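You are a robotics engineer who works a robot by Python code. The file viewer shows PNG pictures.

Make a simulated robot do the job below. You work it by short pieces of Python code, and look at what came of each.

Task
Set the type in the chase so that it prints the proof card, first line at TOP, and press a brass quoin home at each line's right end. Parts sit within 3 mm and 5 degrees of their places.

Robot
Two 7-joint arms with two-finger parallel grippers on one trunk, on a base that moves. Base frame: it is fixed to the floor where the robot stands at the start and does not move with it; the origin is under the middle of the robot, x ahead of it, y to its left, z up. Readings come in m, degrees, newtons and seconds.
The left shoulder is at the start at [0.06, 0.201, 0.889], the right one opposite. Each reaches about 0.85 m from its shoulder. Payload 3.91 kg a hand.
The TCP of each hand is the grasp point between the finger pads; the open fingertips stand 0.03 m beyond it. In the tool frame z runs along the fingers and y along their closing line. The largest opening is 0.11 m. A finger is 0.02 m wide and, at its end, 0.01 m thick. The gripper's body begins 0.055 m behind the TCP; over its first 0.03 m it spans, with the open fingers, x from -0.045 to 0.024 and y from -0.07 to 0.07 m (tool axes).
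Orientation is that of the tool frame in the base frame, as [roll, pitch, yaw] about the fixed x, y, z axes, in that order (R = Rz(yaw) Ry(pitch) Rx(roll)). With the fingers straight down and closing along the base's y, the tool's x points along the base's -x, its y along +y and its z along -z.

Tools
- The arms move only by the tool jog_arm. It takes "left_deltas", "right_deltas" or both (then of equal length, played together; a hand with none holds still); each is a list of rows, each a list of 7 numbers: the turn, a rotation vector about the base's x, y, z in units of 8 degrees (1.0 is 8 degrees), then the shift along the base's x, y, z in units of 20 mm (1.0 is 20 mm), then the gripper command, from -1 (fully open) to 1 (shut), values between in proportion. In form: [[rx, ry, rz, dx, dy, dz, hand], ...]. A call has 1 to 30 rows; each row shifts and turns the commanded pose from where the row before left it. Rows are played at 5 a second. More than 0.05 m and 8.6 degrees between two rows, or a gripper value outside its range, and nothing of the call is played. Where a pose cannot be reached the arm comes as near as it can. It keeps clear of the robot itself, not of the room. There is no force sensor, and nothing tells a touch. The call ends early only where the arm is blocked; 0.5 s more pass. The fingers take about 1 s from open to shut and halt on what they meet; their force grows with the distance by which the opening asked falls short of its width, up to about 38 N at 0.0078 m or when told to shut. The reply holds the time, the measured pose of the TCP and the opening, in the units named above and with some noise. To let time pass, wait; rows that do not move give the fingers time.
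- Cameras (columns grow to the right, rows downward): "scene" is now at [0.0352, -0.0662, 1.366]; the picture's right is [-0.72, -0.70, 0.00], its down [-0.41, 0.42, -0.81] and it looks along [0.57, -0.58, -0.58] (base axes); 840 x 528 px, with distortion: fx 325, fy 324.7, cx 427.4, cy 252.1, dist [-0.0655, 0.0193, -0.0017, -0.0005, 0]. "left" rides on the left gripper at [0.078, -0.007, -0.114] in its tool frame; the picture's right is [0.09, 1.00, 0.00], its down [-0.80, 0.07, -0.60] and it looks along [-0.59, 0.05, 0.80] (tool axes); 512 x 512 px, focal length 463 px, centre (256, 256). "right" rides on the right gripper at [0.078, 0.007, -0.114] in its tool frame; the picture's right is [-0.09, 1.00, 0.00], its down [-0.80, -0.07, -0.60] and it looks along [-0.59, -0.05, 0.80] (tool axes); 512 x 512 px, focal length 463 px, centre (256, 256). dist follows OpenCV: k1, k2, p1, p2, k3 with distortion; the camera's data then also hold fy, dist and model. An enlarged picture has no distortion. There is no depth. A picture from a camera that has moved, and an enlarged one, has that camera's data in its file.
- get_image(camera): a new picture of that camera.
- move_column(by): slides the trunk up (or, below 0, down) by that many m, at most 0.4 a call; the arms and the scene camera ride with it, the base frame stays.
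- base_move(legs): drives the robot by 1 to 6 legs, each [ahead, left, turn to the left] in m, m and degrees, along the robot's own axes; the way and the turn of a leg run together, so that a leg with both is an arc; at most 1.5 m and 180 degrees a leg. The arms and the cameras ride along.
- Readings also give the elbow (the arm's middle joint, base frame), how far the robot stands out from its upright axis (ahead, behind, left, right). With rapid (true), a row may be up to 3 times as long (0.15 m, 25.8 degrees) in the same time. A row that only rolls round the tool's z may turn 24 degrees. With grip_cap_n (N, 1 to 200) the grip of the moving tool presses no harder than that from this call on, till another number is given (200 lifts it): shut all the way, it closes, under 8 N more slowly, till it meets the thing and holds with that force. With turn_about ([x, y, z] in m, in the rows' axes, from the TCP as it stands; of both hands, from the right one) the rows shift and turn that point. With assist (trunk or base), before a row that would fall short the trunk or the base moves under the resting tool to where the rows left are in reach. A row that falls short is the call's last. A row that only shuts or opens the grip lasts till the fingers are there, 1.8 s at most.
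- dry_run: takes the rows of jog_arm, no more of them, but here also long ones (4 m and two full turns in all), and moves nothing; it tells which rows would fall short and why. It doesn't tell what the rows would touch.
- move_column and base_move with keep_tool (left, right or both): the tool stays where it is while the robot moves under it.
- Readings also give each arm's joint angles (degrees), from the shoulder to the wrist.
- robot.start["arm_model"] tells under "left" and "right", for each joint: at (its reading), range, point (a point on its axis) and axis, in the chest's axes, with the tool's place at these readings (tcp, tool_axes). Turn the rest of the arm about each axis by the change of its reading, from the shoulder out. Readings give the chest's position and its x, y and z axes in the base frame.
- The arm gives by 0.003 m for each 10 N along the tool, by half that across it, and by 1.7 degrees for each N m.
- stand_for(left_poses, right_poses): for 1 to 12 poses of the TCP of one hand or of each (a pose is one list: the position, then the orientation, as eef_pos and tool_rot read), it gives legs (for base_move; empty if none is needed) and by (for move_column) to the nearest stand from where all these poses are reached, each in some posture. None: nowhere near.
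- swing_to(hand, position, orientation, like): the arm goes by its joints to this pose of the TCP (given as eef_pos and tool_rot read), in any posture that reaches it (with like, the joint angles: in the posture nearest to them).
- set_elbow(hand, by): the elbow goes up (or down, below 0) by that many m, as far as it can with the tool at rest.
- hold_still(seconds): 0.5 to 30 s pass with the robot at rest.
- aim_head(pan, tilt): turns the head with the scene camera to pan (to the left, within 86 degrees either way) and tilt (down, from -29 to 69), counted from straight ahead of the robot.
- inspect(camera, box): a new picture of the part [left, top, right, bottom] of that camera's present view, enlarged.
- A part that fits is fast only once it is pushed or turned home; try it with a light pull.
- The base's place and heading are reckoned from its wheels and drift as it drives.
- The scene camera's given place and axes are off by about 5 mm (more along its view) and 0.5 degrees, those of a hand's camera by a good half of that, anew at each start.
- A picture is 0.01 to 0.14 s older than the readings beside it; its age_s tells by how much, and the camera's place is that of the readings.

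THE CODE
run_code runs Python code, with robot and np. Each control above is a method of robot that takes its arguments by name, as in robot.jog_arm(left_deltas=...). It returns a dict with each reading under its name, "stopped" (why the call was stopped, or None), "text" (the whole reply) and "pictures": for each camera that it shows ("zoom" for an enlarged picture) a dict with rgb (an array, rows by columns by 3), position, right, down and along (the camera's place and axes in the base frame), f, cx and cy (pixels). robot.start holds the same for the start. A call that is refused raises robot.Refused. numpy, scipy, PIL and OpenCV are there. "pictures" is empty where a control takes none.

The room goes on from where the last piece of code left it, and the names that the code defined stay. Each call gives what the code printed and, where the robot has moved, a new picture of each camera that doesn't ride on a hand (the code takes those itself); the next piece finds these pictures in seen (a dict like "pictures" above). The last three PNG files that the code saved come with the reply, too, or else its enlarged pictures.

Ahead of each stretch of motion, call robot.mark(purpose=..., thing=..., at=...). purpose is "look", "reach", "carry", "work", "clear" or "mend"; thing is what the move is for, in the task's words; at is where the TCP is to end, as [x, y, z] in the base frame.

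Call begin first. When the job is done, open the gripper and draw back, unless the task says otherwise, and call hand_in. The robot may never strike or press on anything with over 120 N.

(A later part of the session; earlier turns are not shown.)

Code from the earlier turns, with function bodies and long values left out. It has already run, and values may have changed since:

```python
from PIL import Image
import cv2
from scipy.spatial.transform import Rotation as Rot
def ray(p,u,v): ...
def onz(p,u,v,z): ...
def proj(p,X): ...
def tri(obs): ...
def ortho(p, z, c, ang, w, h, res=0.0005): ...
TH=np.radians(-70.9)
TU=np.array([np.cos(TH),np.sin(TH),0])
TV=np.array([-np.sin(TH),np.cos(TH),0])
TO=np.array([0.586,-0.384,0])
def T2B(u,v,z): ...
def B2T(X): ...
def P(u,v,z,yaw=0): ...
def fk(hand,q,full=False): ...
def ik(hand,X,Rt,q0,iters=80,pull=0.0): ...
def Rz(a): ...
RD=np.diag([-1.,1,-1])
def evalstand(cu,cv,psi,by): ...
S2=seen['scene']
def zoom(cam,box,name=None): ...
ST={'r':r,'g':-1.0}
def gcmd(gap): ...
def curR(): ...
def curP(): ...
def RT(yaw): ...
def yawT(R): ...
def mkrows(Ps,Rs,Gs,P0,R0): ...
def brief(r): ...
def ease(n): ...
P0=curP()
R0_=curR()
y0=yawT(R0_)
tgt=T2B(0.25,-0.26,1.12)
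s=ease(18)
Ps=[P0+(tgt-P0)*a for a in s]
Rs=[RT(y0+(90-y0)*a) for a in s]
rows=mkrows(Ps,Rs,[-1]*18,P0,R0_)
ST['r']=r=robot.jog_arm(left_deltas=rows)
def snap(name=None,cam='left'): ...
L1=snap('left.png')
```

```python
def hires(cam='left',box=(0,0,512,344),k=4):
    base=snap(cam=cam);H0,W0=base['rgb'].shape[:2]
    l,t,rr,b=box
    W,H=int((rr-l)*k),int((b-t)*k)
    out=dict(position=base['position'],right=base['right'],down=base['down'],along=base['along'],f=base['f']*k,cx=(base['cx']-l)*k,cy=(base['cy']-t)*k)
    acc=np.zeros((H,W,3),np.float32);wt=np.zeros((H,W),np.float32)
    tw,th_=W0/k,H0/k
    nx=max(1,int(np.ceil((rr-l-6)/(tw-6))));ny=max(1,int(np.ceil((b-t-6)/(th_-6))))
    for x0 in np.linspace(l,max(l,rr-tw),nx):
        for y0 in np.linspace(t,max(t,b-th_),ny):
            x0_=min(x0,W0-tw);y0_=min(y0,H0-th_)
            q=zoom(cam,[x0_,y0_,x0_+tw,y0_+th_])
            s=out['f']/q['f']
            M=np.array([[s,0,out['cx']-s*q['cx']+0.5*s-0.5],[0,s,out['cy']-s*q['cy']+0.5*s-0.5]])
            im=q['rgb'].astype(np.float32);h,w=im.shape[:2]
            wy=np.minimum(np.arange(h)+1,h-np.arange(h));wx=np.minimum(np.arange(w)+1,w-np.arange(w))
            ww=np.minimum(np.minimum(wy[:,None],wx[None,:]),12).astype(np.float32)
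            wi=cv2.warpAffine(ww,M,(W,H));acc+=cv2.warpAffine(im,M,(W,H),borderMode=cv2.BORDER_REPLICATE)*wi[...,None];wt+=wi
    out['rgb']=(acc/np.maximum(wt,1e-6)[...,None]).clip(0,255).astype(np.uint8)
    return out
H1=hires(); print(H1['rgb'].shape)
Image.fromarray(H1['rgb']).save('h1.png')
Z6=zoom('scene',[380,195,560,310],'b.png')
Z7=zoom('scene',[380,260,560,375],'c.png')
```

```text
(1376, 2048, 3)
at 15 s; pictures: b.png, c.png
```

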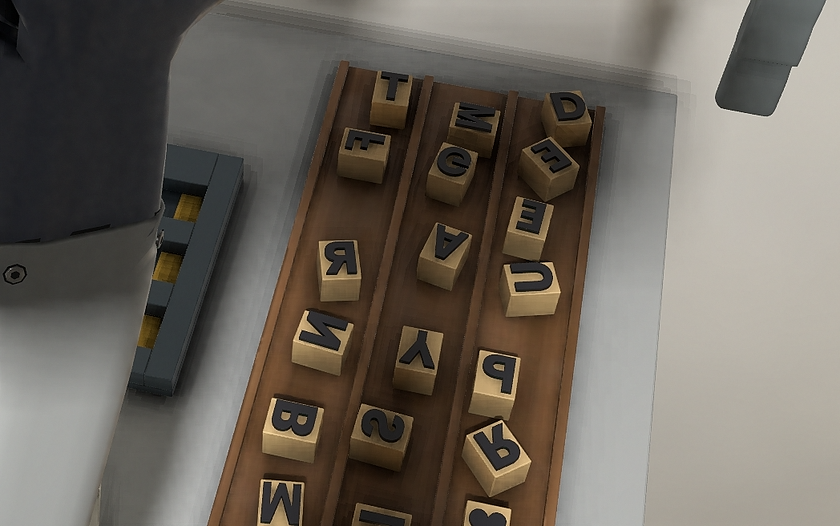

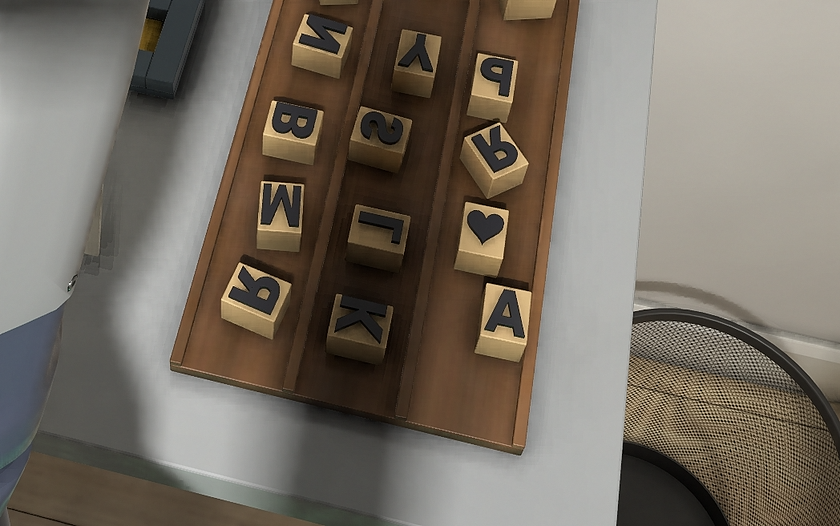

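View /workdir/runs/start0/h1.png

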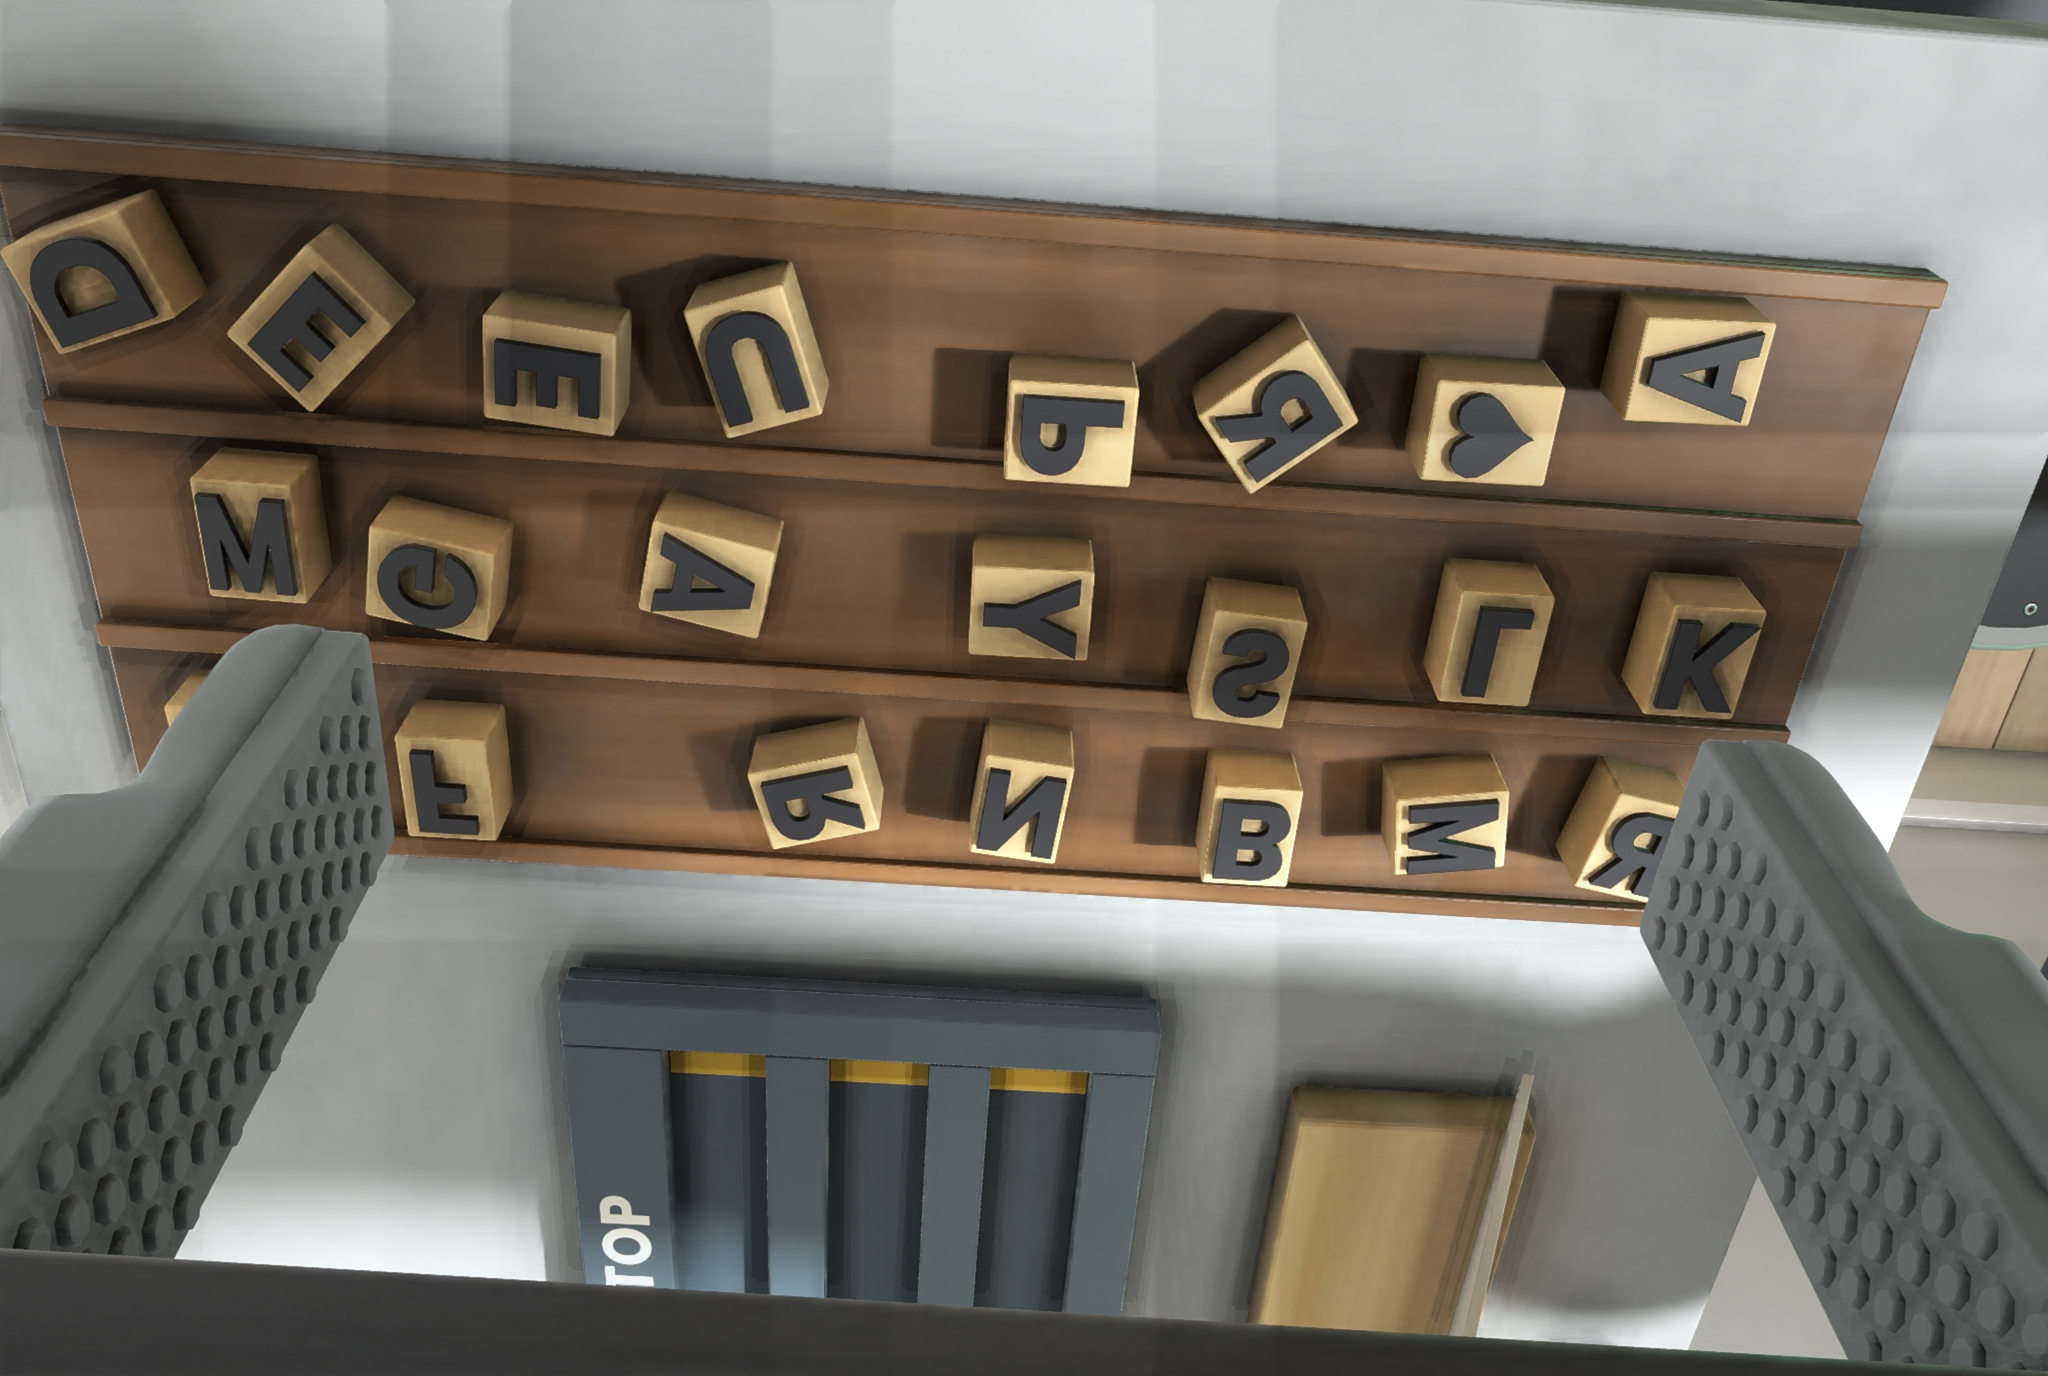

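```python
pairs={'heart tip':[(H1,1531,439),(Z7,483,243)],'A foot r':[(H1,1764,335),(Z7,523,337)],
'P top face near-right':[(H1,1139,388),(Z7,511,98)],'P bottom near-right':[(H1,1134,360),(Z7,506,120)],
'U stem':[(H1,807,408),(Z6,511,285)],
'tray nr':[(H1,1946,283),(Z7,523,448)],
'chase fr':[(H1,562,1000),(Z6,243,158)],'chase nr':[(H1,1159,1030),(Z6,176,386)],
'yellow1 fl':[(H1,670,1072),(Z6,181,194)]}
for n,o in pairs.items():
    X,e=tri(o);print(n,B2T(X),e)
for n,(u,v) in dict(P=(1139,388)).items(): pass
def orthoT(p,z,u0,u1,v0,v1,res=0.0003):
    # image up=+u, left=+v
    W,H=int((v1-v0)/res),int((u1-u0)/res)
    vv,uu=np.meshgrid(v1-np.arange(W)*res,u1-np.arange(H)*res)
    X=TO+uu[...,None]*TU+vv[...,None]*TV+np.array([0,0,z])
    Pp=proj(p,X.reshape(-1,3)).reshape(H,W,2).astype(np.float32)-0.5
    return cv2.remap(np.ascontiguousarray(p['rgb']),Pp[...,0],Pp[...,1],cv2.INTER_LINEAR)
Image.fromarray(orthoT(H1,0.825,0.02,0.48,-0.27,0.08,0.0005)).save('o.png')
```

```text
heart tip [ 0.131  -0.2068  0.827 ] [0.0012, 0.0012]
A foot r [ 0.0868 -0.2331  0.827 ] [0.0014, 0.0014]
P top face near-right [ 0.2195 -0.2091  0.8262] [0.0023, 0.0023]
P bottom near-right [ 0.2193 -0.2093  0.8051] [0.0018, 0.0018]
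U stem [ 0.2922 -0.1977  0.8251] [0.0027, 0.0027]
tray nr [ 0.0418 -0.2426  0.8068] [0.0014, 0.0014]
chase fr [ 0.3577 -0.0241  0.813 ] [0.0005, 0.0005]
chase nr [ 0.1891 -0.0297  0.813 ] [0.0009, 0.0009]
yellow1 fl [0.33   0.0078 0.8013] [0.0001, 0.0001]
at 15 s; pictures: o.png
```

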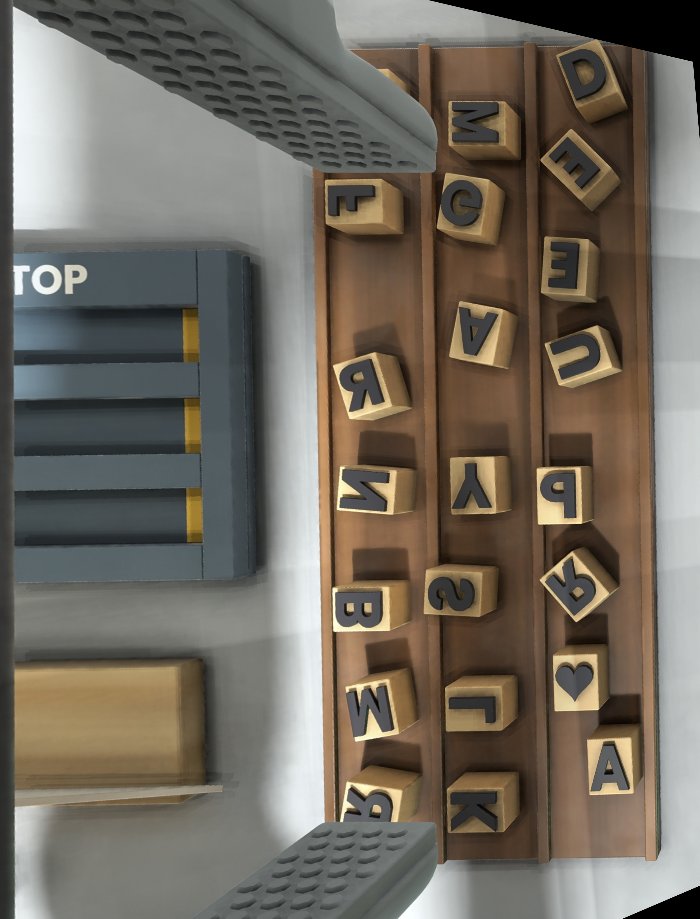

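```python
from scipy.optimize import least_squares
from scipy.ndimage import map_coordinates, gaussian_filter
for i in range(3):
    p=snap(); print(p['position'],p['right'],p['along'])
def camR(p): 
    M=np.c_[p['right'],p['down'],p['along']];U,_,Vt=np.linalg.svd(M);return U@Vt
Rt=curR();print('cam in tool',Rt.T@(H1['position']-curP()));print((Rt.T@camR(H1)).T)
for (u,v),y in [((1700,743),.0551),((1642,932),.0551),((368,637),-.0551),((393,822),-.0551)]:
    o,d=ray(H1,u,v);o=Rt.T@(o-curP());d=Rt.T@d;print(o+d*(y-o[1])/d[1])
# sorts: picture point of the top face's centre, and the letter's up direction (deg, left of TOP)
SORT0={'D':((90,287),205),'E1':((297,332),-38),'E2':((548,378),-3),'U':((758,365),-70),'P':((1071,436),0),'R2':((1277,418),-140),'H':((1487,434),0),'A2':((1700,372),0),
'M1':((247,545),-90),'G':((433,583),-10),'A1':((704,580),170),'Y':((1030,612),180),'S':((1249,672),90),'L':((1497,650),90),'K':((1704,663),-90),
'F':((447,784),-90),'R1':((811,804),12),'N':((1019,808),90),'B':((1252,837),-90),'M2':((1451,835),188)}
for k,((u,v),a) in SORT0.items(): print(k,B2T(onz(H1,u,v,0.825))[:2],a)
Image.fromarray(H1['rgb'][330:520,980:1170]).resize((950,950),Image.BICUBIC).save('a.png')
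Image.fromarray(H1['rgb'][950:1200,540:1180]).resize((1600,625),Image.BICUBIC).save('b.png')
```

```text
[ 0.3515 -0.7353  1.2353] [-0.4083  0.9128  0.001 ] [ 0.5401  0.2425 -0.8059]
[ 0.3515 -0.7353  1.2353] [-0.4083  0.9128  0.001 ] [ 0.5401  0.2425 -0.8059]
[ 0.3515 -0.7353  1.2353] [-0.4083  0.9128  0.001 ] [ 0.5401  0.2425 -0.8059]
cam in tool [ 0.0793 -0.0059 -0.1149]
[[ 0.0889  0.996   0.001 ]
 [-0.8007  0.0721 -0.5947]
 [-0.5924  0.052   0.8039]]
[0.0131 0.0551 0.0199]
[-0.0045  0.0551  0.0186]
[ 0.008  -0.0551  0.0299]
[-0.0102 -0.0551  0.0301]
D [ 0.4432 -0.2127] 205
E1 [ 0.4007 -0.2071] -38
E2 [ 0.3475 -0.2019] -3
U [ 0.3018 -0.2087] -70
P [ 0.2323 -0.1991] 0
R2 [ 0.1872 -0.2071] -140
H [ 0.14   -0.2076] 0
A2 [ 0.0969 -0.225 ] 0
M1 [ 0.4191 -0.1574] -90
G [ 0.3773 -0.1518] -10
A1 [ 0.3142 -0.158 ] 170
Y [ 0.2376 -0.1567] 180
S [ 0.1837 -0.1459] 90
L [ 0.1255 -0.1567] 90
K [ 0.0751 -0.1577] -90
F [ 0.3792 -0.0982] -90
R1 [ 0.2882 -0.1003] 12
N [ 0.2357 -0.1037] 90
B [ 0.1756 -0.1005] -90
M2 [ 0.125  -0.1054] 188
at 15 s; pictures: a.png, b.png
```

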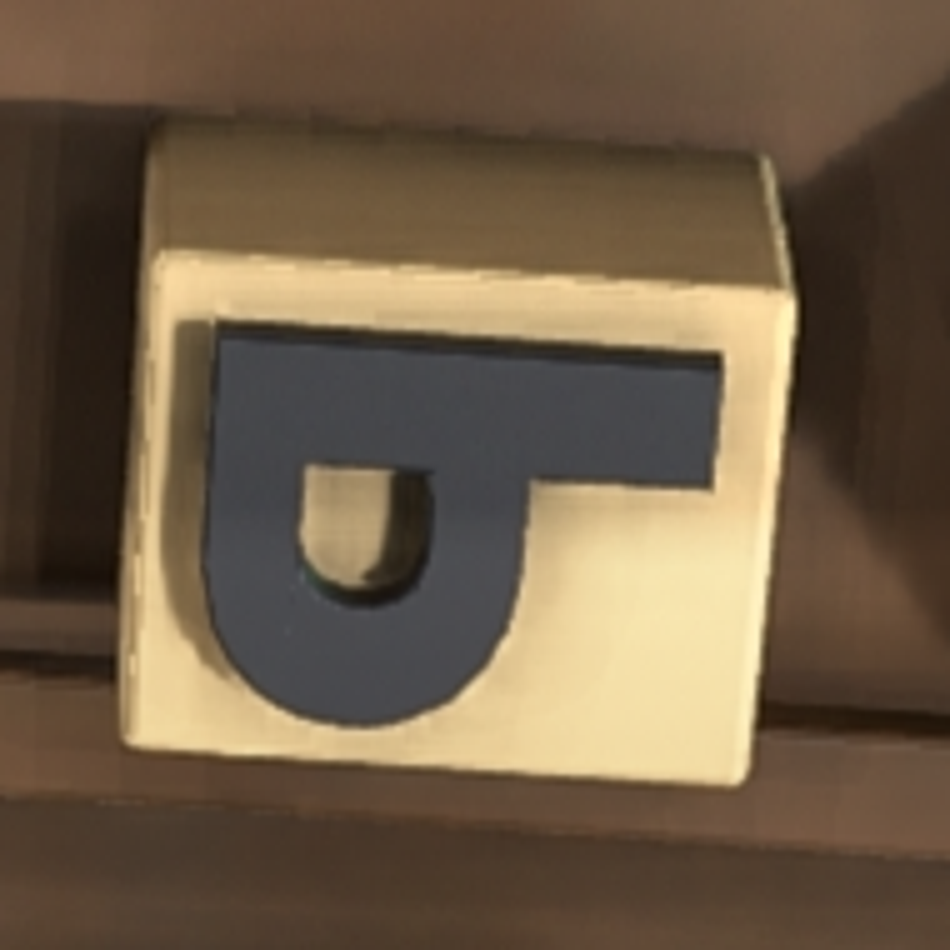

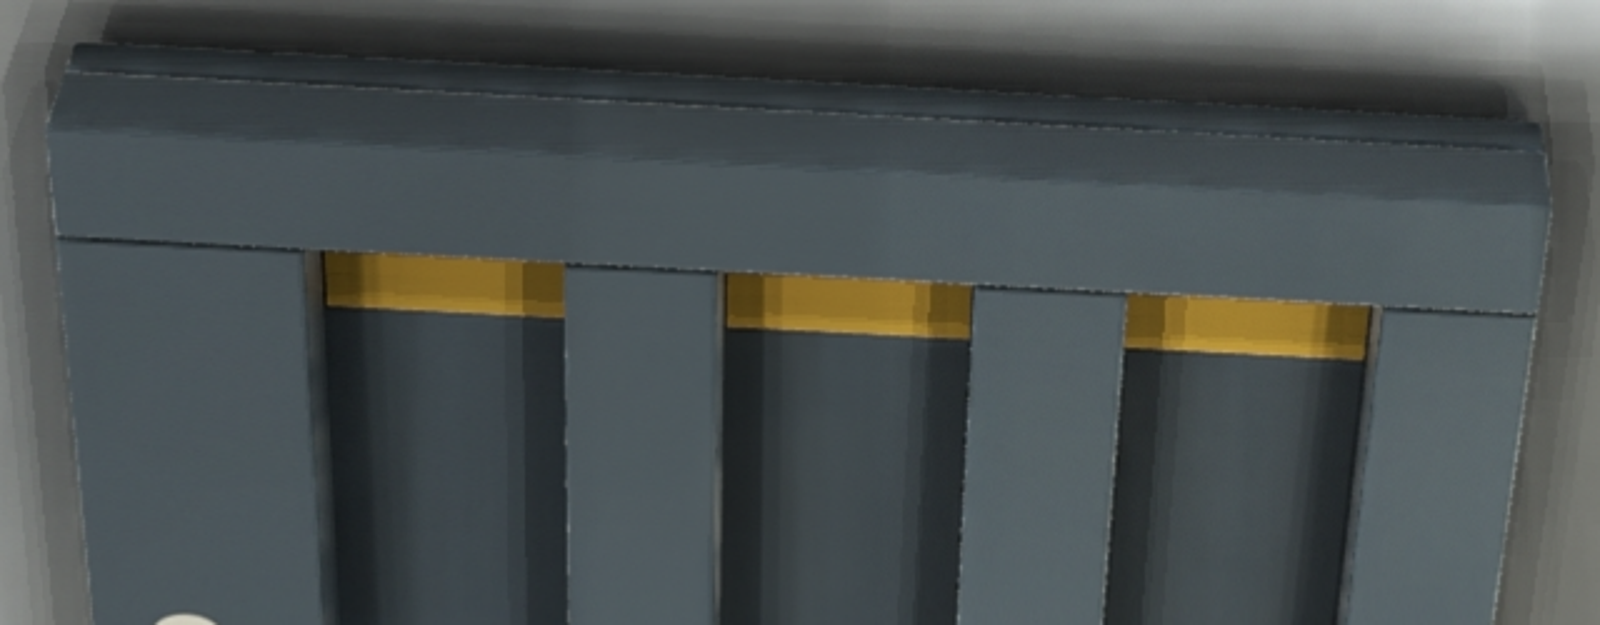

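```python
RTB=np.c_[TU,TV,[0,0,1]]
def camT(p,cal=None):
    # camera pose in table frame, with mount correction cal (camera-frame shift, rotvec)
    R=RTB.T@camR(p);o=B2T(p['position'])
    if cal is not None:
        o=o+R@cal[:3];R=R@Rot.from_rotvec(cal[3:6]).as_matrix()
    return o,R
def pj(p,cam,X):
    c=(np.atleast_2d(X)-cam[0])@cam[1]
    return np.c_[p['cx']+p['f']*c[:,0]/c[:,2],p['cy']+p['f']*c[:,1]/c[:,2]]
def bp(p,cam,u,v,z):
    d=cam[1]@np.array([(u-p['cx'])/p['f'],(v-p['cy'])/p['f'],1]);return cam[0]+d*(z-cam[0][2])/d[2]
def boxpts(u,v,a,zt,d,w,h):
    c,s=np.cos(np.radians(a)),np.sin(np.radians(a))
    xy=np.array([[d,w],[-d,w],[-d,-w],[d,-w]])/2@np.array([[c,s],[-s,c]])+[u,v]
    return np.r_[np.c_[xy,np.full(4,zt)],np.c_[xy,np.full(4,zt-h)]]
FACES={'t':(0,1,2,3),'a':(0,1,5,4),'b':(1,2,6,5),'c':(2,3,7,6),'d':(3,0,4,7),'bot':(4,5,6,7)}
def sil_edges(V,o):
    C=V.mean(0);vis={}
    for k,f in FACES.items():
        fc=V[list(f)].mean(0);vis[k]=(fc-C)@(o-fc)>0
    cnt={}
    for k,f in FACES.items():
        for i in range(4):
            e=tuple(sorted((f[i],f[(i+1)%4])));cnt[e]=cnt.get(e,0)+int(vis[k])
    return [e for e,n in cnt.items() if n==1],[e for e,n in cnt.items() if n==2]
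def chan(p,kind='wood'):
    key='_'+kind
    if key not in p:
        im=p['rgb'].astype(np.float32)
        g=np.log(im[...,1]+10) if kind=='wood' else np.log(im.mean(2)+10)
        p[key]=gaussian_filter(g,0.9)
    return p[key]
def meas(img,A,B,R,n=12,sign=0,ref=None,m=0.15):
    t=B-A;Ln=np.linalg.norm(t)
    if Ln<12: return np.zeros((0,2))
    t/=Ln;nn=np.array([-t[1],t[0]])
    if ref is not None and nn@(ref-A)<0: nn=-nn
    ss=np.arange(-R,R+.01,0.5);out=[]
    for a in np.linspace(m,1-m,n):
        c=A+(B-A)*a
        if not(R+3<c[0]<img.shape[1]-R-3 and R+3<c[1]<img.shape[0]-R-3): continue
        pr=0
        for k in (-2,0,2):
            q=c+k*t+ss[:,None]*nn-0.5;pr=pr+map_coordinates(img,[q[:,1],q[:,0]],order=1)
        g=np.gradient(pr/3);g=np.abs(g) if sign==0 else g*sign
        i=int(np.argmax(g))
        if i<1 or i>len(g)-2 or g[i]<0.012: continue
        dn=g[i-1]-2*g[i]+g[i+1];o=0.5*(g[i-1]-g[i+1])/dn if dn<0 else 0
        out.append(c+(ss[i]+0.5*o)*nn)
    return np.array(out).reshape(-1,2)
def ldist(A,B,pts):
    t=B-A;t=t/np.linalg.norm(t);return (pts-A)@np.array([-t[1],t[0]])
DIM=dict(zt=0.825,d=0.028,w=0.0225,h=0.024)
def sort_obs(p,cam,x,R,dim=None):
    dim=dim or DIM
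    V=boxpts(*x,**dim);Pp=pj(p,cam,V);sil,inn=sil_edges(V,cam[0]);ctr=Pp.mean(0);ob=[]
    for e in sil:
        pts=meas(chan(p),Pp[e[0]],Pp[e[1]],R,n=12 if max(e)<4 else 6,sign=1,ref=ctr)
        if len(pts): ob.append((e,pts))
    return ob
def fit_sort(p,cam,x,Rs=(10,6,3),dim=None):
    dim=dim or DIM;x=np.array(x,float)
    for R in Rs:
        ob=sort_obs(p,cam,x,R,dim)
        def f(y):
            Pp=pj(p,cam,boxpts(*y,**dim));return np.concatenate([ldist(Pp[e[0]],Pp[e[1]],pts) for e,pts in ob])
        s=least_squares(f,x,loss='cauchy',f_scale=max(0.7,R/4),x_scale=[1e-3,1e-3,1]);x=s.x
    return x,ob,np.median(np.abs(s.fun))
def drawbox(im,p,cam,V,col=(0,255,0)):
    Pp=pj(p,cam,V);sil,inn=sil_edges(V,cam[0])
    for e in sil+inn: cv2.line(im,tuple(((Pp[e[0]]-.5)*16).astype(int).tolist()),tuple(((Pp[e[1]]-.5)*16).astype(int).tolist()),col,1,cv2.LINE_AA,4)
cam=camT(H1);SORT={};OB={}
for k,((u,v),a) in SORT0.items():
    X=bp(H1,cam,u,v,0.825)
    SORT[k],OB[k],e=fit_sort(H1,cam,[X[0],X[1],a],(14,10,6,4));print(k,SORT[k],round(e,2))
for it in range(2):
    ks=list(SORT)
    def f(y):
        o=[]
        for i,k in enumerate(ks):
            Pp=pj(H1,cam,boxpts(*y[3+3*i:6+3*i],0.825,*y[:3]));o+=[ldist(Pp[e[0]],Pp[e[1]],pts) for e,pts in OB[k]]
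        return np.concatenate(o)
    s=least_squares(f,np.r_[DIM['d'],DIM['w'],DIM['h'],np.concatenate([SORT[k] for k in ks])],loss='cauchy',x_scale='jac')
    DIM.update(d=s.x[0],w=s.x[1],h=s.x[2]);print(DIM,np.median(np.abs(s.fun)))
    for i,k in enumerate(ks): SORT[k],OB[k],e=fit_sort(H1,cam,s.x[3+3*i:6+3*i],(5,3))
im=H1['rgb'].copy()
for k in ks:
    V=boxpts(*SORT[k],**DIM);drawbox(im,H1,cam,V)
    a=pj(H1,cam,[V[:4].mean(0),(V[0]+V[3])/2]).astype(int);cv2.arrowedLine(im,tuple(a[0].tolist()),tuple(a[1].tolist()),(255,0,0),2)
Image.fromarray(im[150:950,:1850]).save('a.png')
```

```text
D [  0.4437  -0.2131 201.3563] 0.14
E1 [  0.4022  -0.2073 -44.7077] 0.06
E2 [ 0.3474 -0.2022 -3.3001] 0.36
U [  0.3027  -0.2087 -71.3611] 0.48
P [ 0.2324 -0.1995  0.2446] 0.78
R2 [   0.187    -0.2069 -138.5507] 0.52
H [ 0.1388 -0.2077  1.5831] 0.28
A2 [ 0.097  -0.2251  2.2031] 0.19
M1 [  0.4185  -0.158  -90.6533] 0.21
G [ 0.3784 -0.1512 -8.9874] 0.39
A1 [  0.3137  -0.1578 170.0818] 0.59
Y [  0.2374  -0.1562 180.2523] 0.74
S [ 0.1836 -0.1461 87.4529] 0.24
L [ 0.1258 -0.1565 91.5417] 0.24
K [  0.0751  -0.1574 -88.8951] 0.25
F [  0.3794  -0.0964 -89.6238] 0.23
R1 [ 0.2876 -0.1009 17.6169] 0.33
N [ 0.2352 -0.1028 85.4009] 0.1
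B [  0.1757  -0.1002 -88.4642] 0.27
M2 [  0.1245  -0.1037 189.5018] 0.29
{'zt': 0.825, 'd': np.float64(0.028275288039845435), 'w': np.float64(0.022182754638734738), 'h': np.float64(0.021161653585706364)} 0.19459385496125464
{'zt': 0.825, 'd': np.float64(0.02832624596932687), 'w': np.float64(0.022201138345721193), 'h': np.float64(0.020650910941949874)} 0.19559927464684973
at 15 s; pictures: a.png
```

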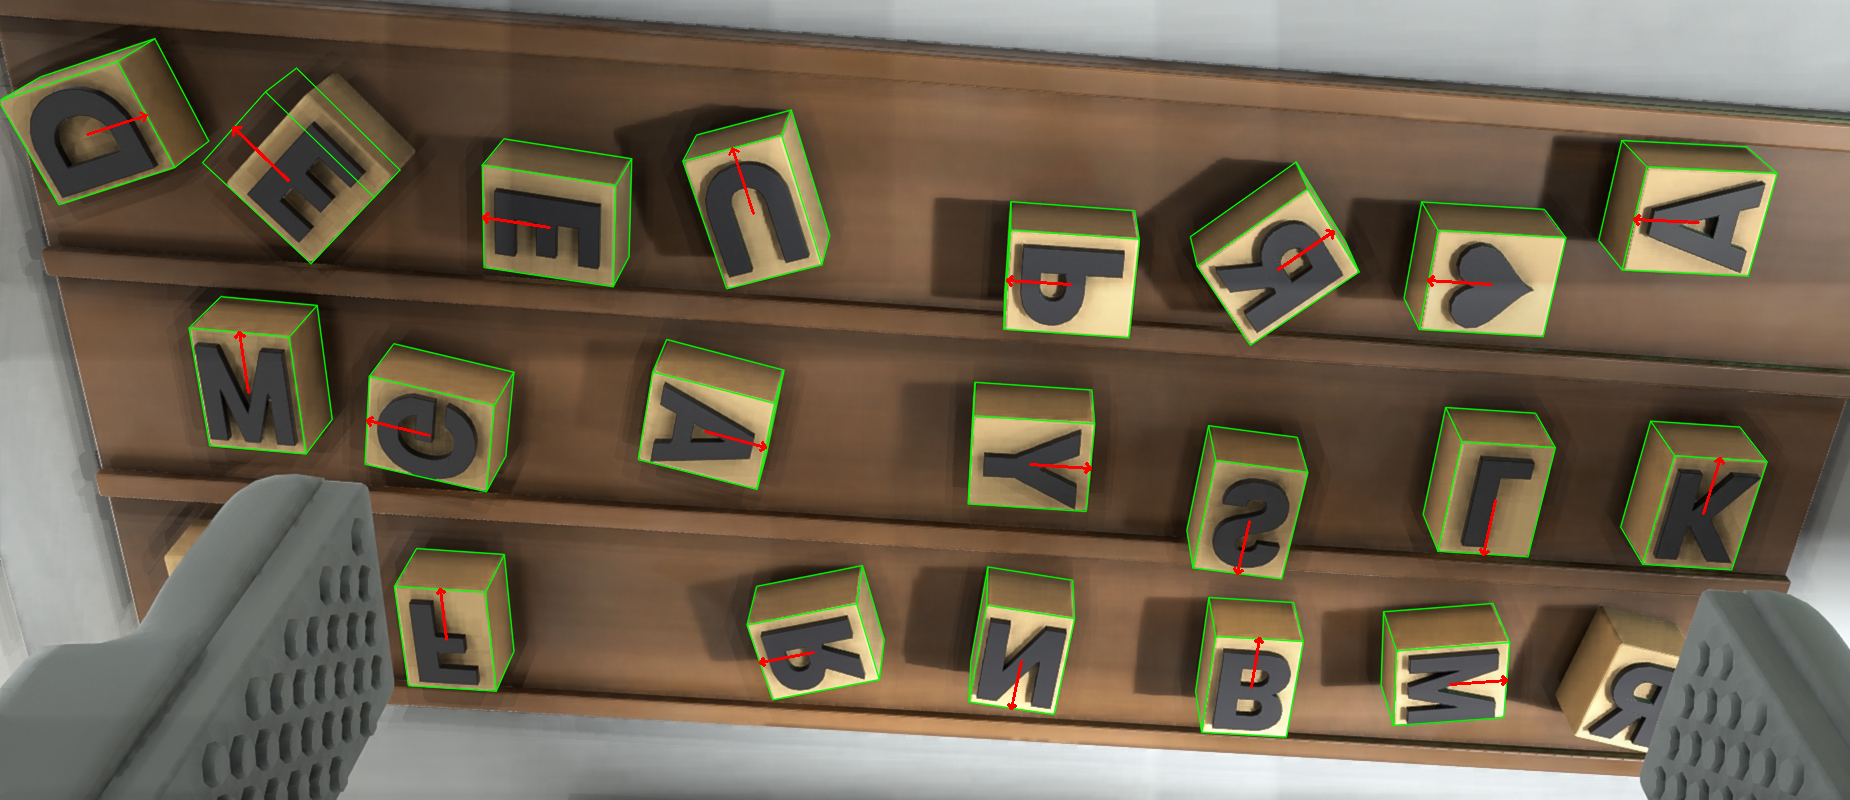

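```python
def chan(p,kind='wood'):
    key='_l'+kind
    if key not in p:
        im=p['rgb'].astype(np.float32)/100
        p[key]=gaussian_filter(im[...,1] if kind=='wood' else im.mean(2),0.9)
    return p[key]
DIM.update(d=0.028,w=0.022,h=0.0205)
SORT['E1'][2]=45;SORT['U'][2]+=180;SORT['G'][2]+=180
for k in ks:
    SORT[k],OB[k],e=fit_sort(H1,cam,SORT[k],(10,6,3) if k=='E1' else (4,3))
    SORT[k][2]=(SORT[k][2]+180)%360-180;print(k,SORT[k],round(e,2))
def face(p,cam,x,z,res=0.00015,mirror=True,hw=0.016,hd=0.018):
    a=np.radians(x[2]);up=np.array([np.cos(a),np.sin(a)]);lf=np.array([-np.sin(a),np.cos(a)])
    gx,gy=np.meshgrid(np.arange(-hw,hw,res),np.arange(-hd,hd,res))
    XY=x[:2]+gx[...,None]*lf*(1 if mirror else -1)-gy[...,None]*up
    Pp=pj(p,cam,np.c_[XY.reshape(-1,2),np.full(gx.size,z)]).reshape(*gx.shape,2).astype(np.float32)-.5
    return cv2.remap(p['rgb'],Pp[...,0],Pp[...,1],cv2.INTER_CUBIC)
tl=[]
for k in ks:
    t=face(H1,cam,SORT[k],0.826);cv2.putText(t,k,(2,16),0,0.55,(0,255,0),2);tl.append(t)
tl.append(tl[0]*0)
Image.fromarray(np.vstack([np.hstack(tl[i:i+7]) for i in (0,7,14)])).save('a.png')
```

```text
D [   0.4437   -0.2131 -159.567 ] 0.44
E1 [ 0.3985 -0.2076 45.0351] 0.22
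E2 [ 0.3473 -0.2021 -3.4104] 0.3
U [  0.3028  -0.2088 109.1378] 0.23
P [ 0.2323 -0.1993 -0.1179] 0.68
R2 [   0.1869   -0.2068 -138.4134] 0.41
H [ 0.1389 -0.2076  1.6913] 0.19
A2 [ 0.0971 -0.2248  2.2228] 0.19
M1 [  0.4187  -0.158  -90.0343] 0.25
G [  0.3783  -0.1512 171.2638] 0.47
A1 [  0.3138  -0.1576 170.0137] 0.52
Y [   0.2372   -0.1561 -178.774 ] 0.32
S [ 0.1836 -0.1461 86.5992] 0.28
L [ 0.1257 -0.1565 90.684 ] 0.24
K [  0.075   -0.1574 -89.1826] 0.19
F [  0.3795  -0.0964 -88.8025] 0.3
R1 [ 0.2875 -0.1008 17.5884] 0.28
N [ 0.2351 -0.1029 84.7438] 0.3
B [  0.1756  -0.1002 -89.1307] 0.16
M2 [   0.125    -0.1058 -169.666 ] 0.15
at 15 s; pictures: a.png
```

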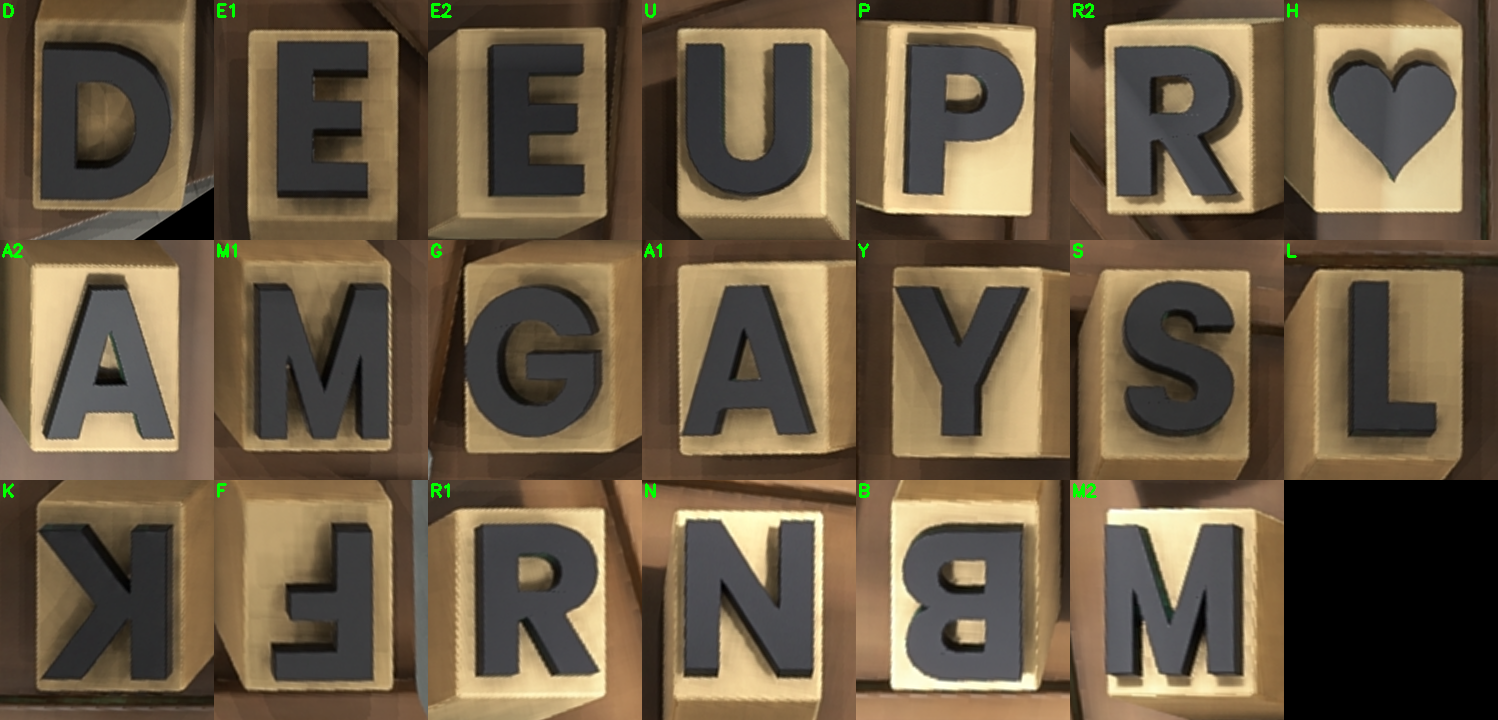

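```python
MOUNT=np.array([0.078,-0.007,-0.114])
def toolT(r=None):
    r=r or ST['r']
    return B2T(r['left_eef_pos']),RTB.T@Rot.from_euler('xyz',r['left_tool_rot'],degrees=True).as_matrix()
VIEWS={'L0':None}
R1read=dict(ST['r'])
CMD=dict(p=B2T(tgt),yaw=90.0,gap=0.11)
def rows_from(path):
    # path: list of (posT, yaw, gap); deltas from the commanded pose
    rows=[];p=CMD['p'];y=CMD['yaw']
    for X,yy,g in path:
        rows.append([0.,0.,float((yy-y)/8)]+[float(a) for a in RTB@(np.array(X)-p)/0.02]+[gcmd(g)]);p=np.array(X);y=yy
    return rows
def play(path,dry=True,**kw):
    out=None
    while path:
        n=len(path) if len(path)<=30 else (len(path)+1)//2 if len(path)<=60 else 30
        part,path=path[:n],path[n:]
        rows=rows_from(part)
        if dry:
            t=robot.dry_run(left_deltas=rows)['text']
            if 'every row is in reach' not in t: print('DRY:',t); raise RuntimeError('not in reach')
        out=ST['r']=robot.jog_arm(left_deltas=rows,**kw)
        CMD.update(p=np.array(part[-1][0],float),yaw=part[-1][1],gap=part[-1][2])
        if out['stopped']: brief(out); raise RuntimeError('stopped')
    return out
def line(X,yaw,gap,n):
    p,y,g=CMD['p'],CMD['yaw'],CMD['gap']
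    return [(p+(np.array(X)-p)*a,y+(yaw-y)*a,g+(gap-g)*a) for a in ease(n)]
def mark(purpose,thing,X): robot.mark(purpose=purpose,thing=thing,at=[float(a) for a in T2B(*X)])
x=SORT['R1']
mark('reach','type R',[x[0],x[1],0.847])
r=play(line([x[0],x[1],0.925],90+x[2],0.038,11));brief(r)
H2=hires();H2['r']=r;Image.fromarray(H2['rgb']).save('h2.png')
print(CMD)
o,Rt=toolT();c=camT(H2);print('cam in tool',Rt.T@(c[0]-o),(Rt.T@c[1]).T)
print(r["left joints allow a turn about the tool's z of"])
```

```text
t 17.9 stop None T [ 0.2876 -0.0977  0.9254] yaw 107.6 rot [179.9, 0.1, -143.3] gap 0.0378 
  q [-15.5, 32.6, -32.1, 92.8, -3.6, 54.6, 118.7] elb [ 0.038 -0.047  1.314] chest z 1.0276
{'p': array([ 0.2875, -0.1008,  0.925 ]), 'yaw': np.float64(107.58843911794034), 'gap': np.float64(0.03799999999999999)}
cam in tool [ 0.0783 -0.0062 -0.1151] [[ 0.0858  0.9963  0.0006]
 [-0.8017  0.0694 -0.5937]
 [-0.5915  0.0505  0.8047]]
[320.0, -100.0]
at 18 s; pictures: scene
```

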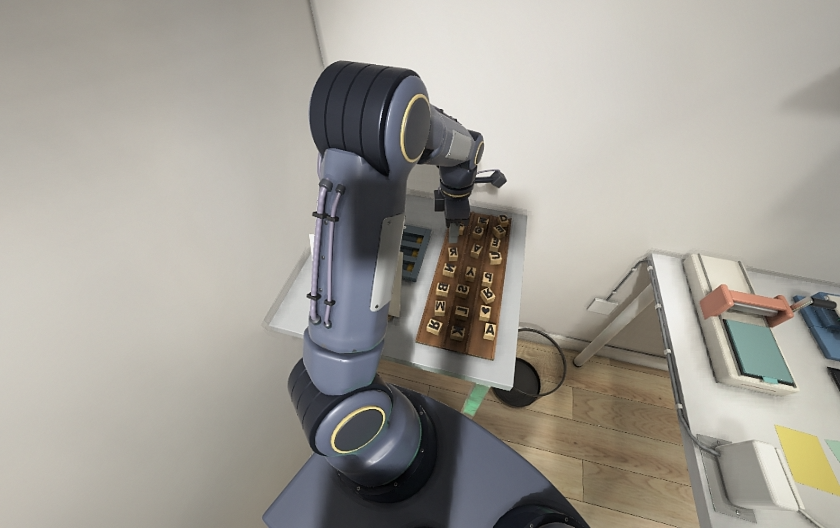

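View /workdir/runs/start0/h2.png

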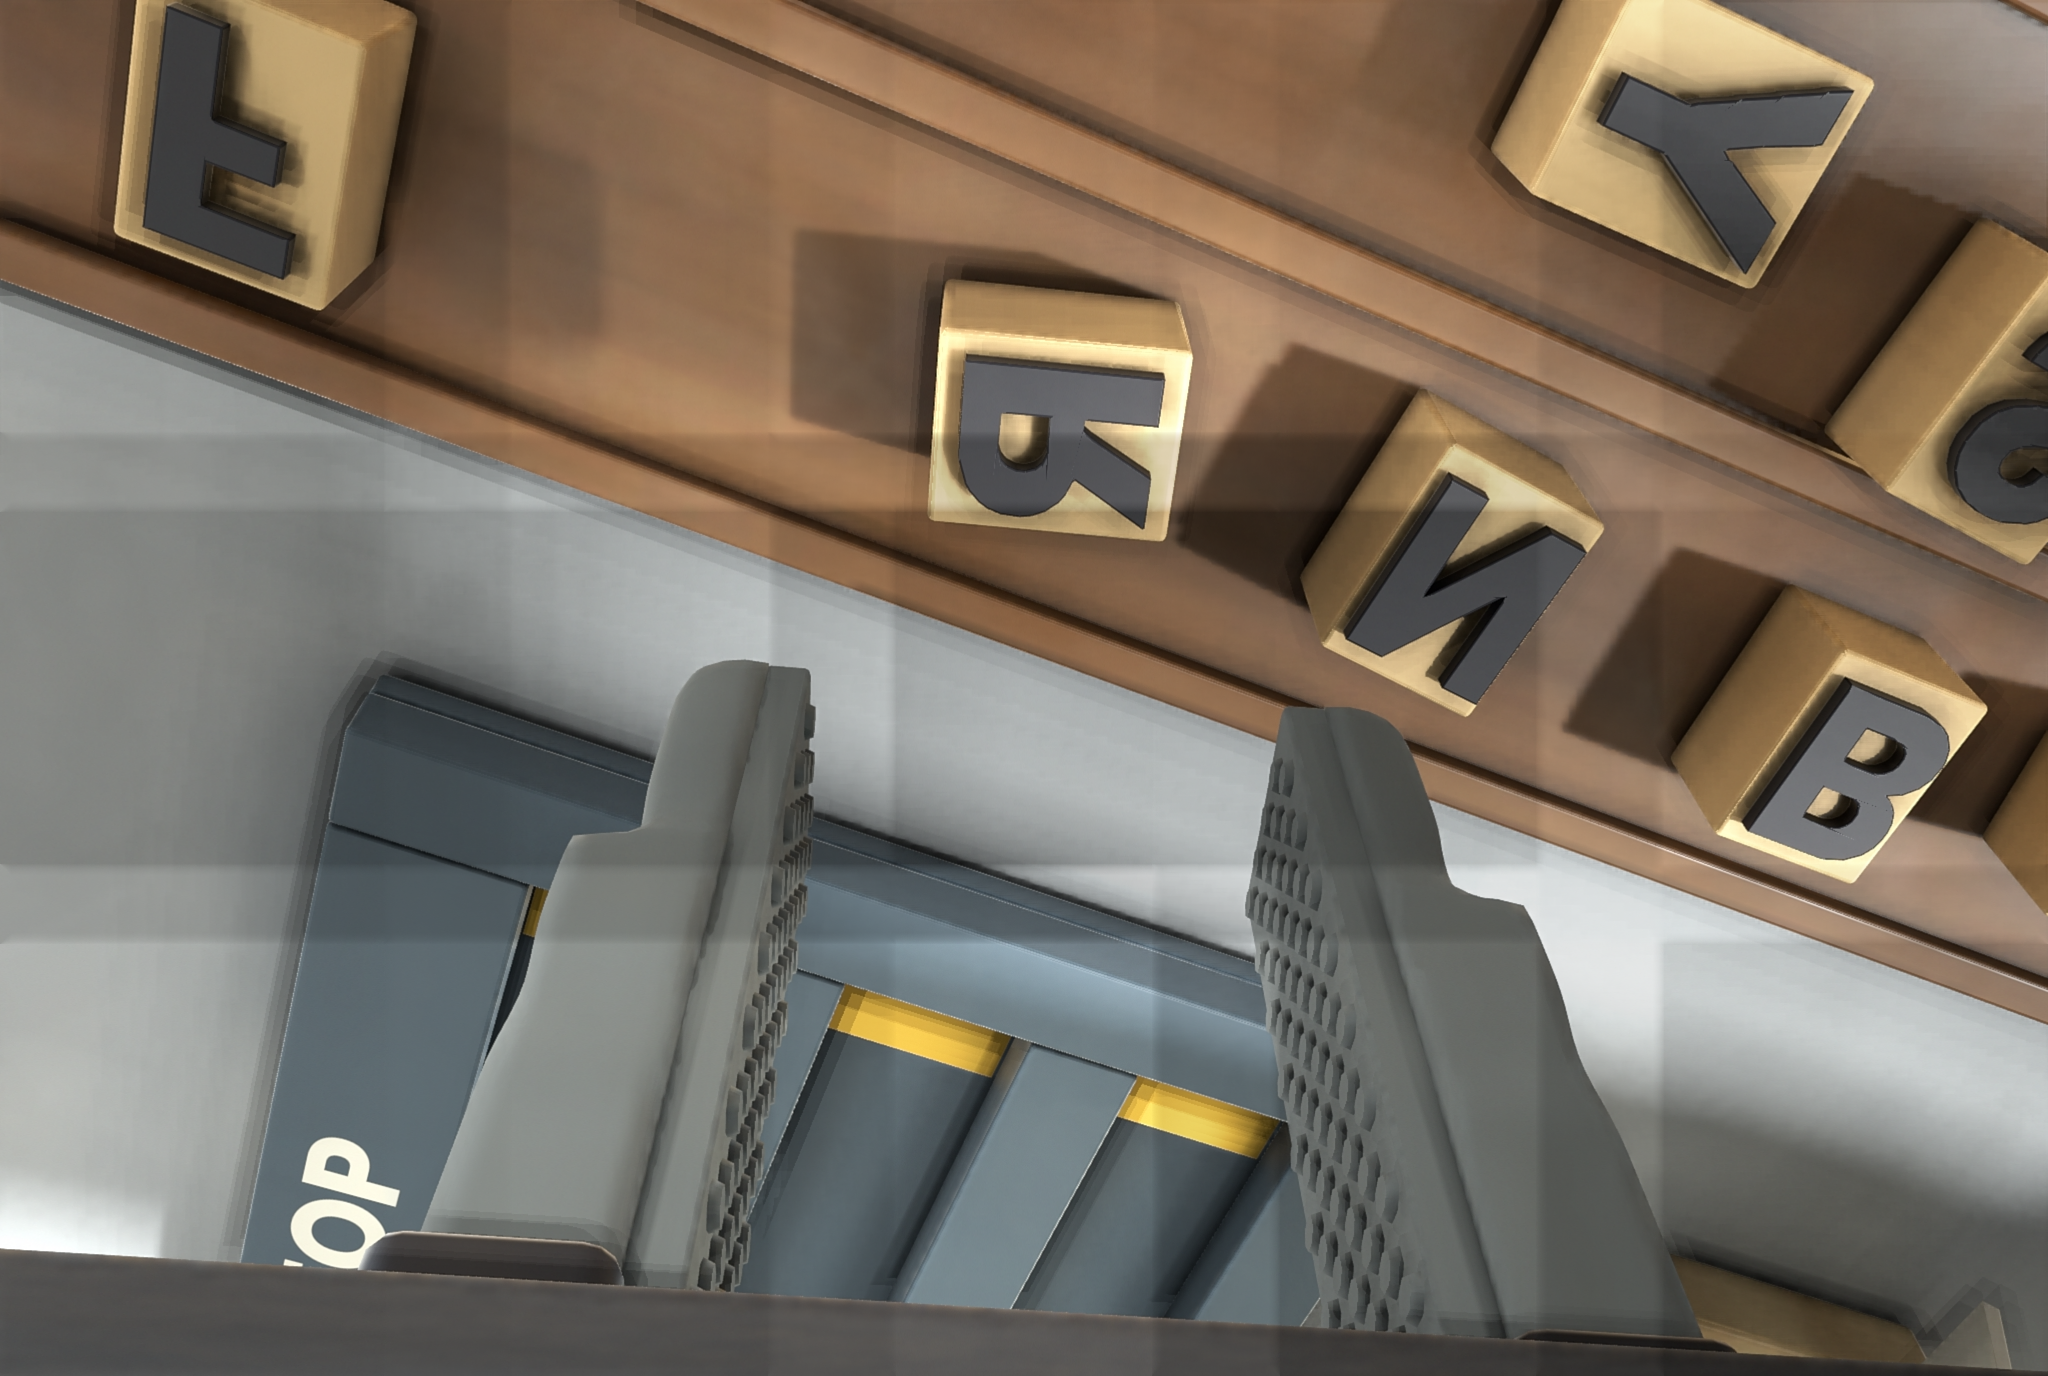

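```python
def hires(cam='left',box=(0,0,512,344),k=4):
    base=snap(cam=cam);H0,W0=base['rgb'].shape[:2]
    l,t,rr,b=box
    W,H=int((rr-l)*k),int((b-t)*k)
    out=dict(position=base['position'],right=base['right'],down=base['down'],along=base['along'],f=base['f']*k,cx=(base['cx']-l)*k,cy=(base['cy']-t)*k)
    ref=cv2.resize(base['rgb'][t:b,l:rr],(W,H),interpolation=cv2.INTER_LINEAR).astype(np.float32)
    acc=np.zeros((H,W,3),np.float32);wt=np.zeros((H,W),np.float32)
    tw,th_=W0//k,H0//k
    nx=max(1,int(np.ceil((rr-l-12)/(tw-12))));ny=max(1,int(np.ceil((b-t-12)/(th_-12))))
    for x0 in np.linspace(l,max(l,rr-tw),nx):
        for y0 in np.linspace(t,max(t,b-th_),ny):
            x0_=int(min(x0,W0-tw));y0_=int(min(y0,H0-th_))
            q=zoom(cam,[x0_,y0_,x0_+tw,y0_+th_])
            s=out['f']/q['f']
            M=np.array([[s,0,out['cx']-s*q['cx']+0.5*s-0.5],[0,s,out['cy']-s*q['cy']+0.5*s-0.5]])
            im=q['rgb'].astype(np.float32);h,w=im.shape[:2]
            wy=np.minimum(np.arange(h)+1,h-np.arange(h));wx=np.minimum(np.arange(w)+1,w-np.arange(w))
            ww=np.minimum(np.minimum(wy[:,None],wx[None,:]),60).astype(np.float32)
            wi=cv2.warpAffine(ww,M,(W,H));wim=cv2.warpAffine(im,M,(W,H),borderMode=cv2.BORDER_REPLICATE)
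            m=wi>3;gain=ref[m].mean()/wim[m].mean()
            acc+=wim*gain*wi[...,None];wt+=wi
    out['rgb']=(acc/np.maximum(wt,1e-6)[...,None]).clip(0,255).astype(np.uint8)
    out['r']=ST['r']
    return out
H2=hires()
def crop(p,x,y,h=60,k=5):
    x=int(x);y=int(y)
    a=np.pad(p['rgb'],((h,h),(h,h),(0,0)))[y:y+2*h,x:x+2*h]
    im=cv2.resize(a,None,fx=k,fy=k,interpolation=cv2.INTER_CUBIC)
    for g in range(-(-(x-h)//20)*20,x+h,20): cv2.line(im,((g-x+h)*k,0),((g-x+h)*k,8),(255,0,0),1);cv2.putText(im,str(g),((g-x+h)*k-12,20),0,0.4,(255,0,0),1)
    for g in range(-(-(y-h)//20)*20,y+h,20): cv2.line(im,(0,(g-y+h)*k),(8,(g-y+h)*k),(255,0,0),1);cv2.putText(im,str(g),(10,(g-y+h)*k+4),0,0.4,(255,0,0),1)
    return im
Image.fromarray(np.vstack([np.hstack([crop(H1,340,660,50),crop(H2,780,690,50),crop(H1,1730,770,50)]),np.hstack([crop(H2,1310,730,50),crop(H1,1660,920,50),crop(H2,1260,900,50)])])).save('a.png')
```

```text
at 18 s; pictures: a.png
```

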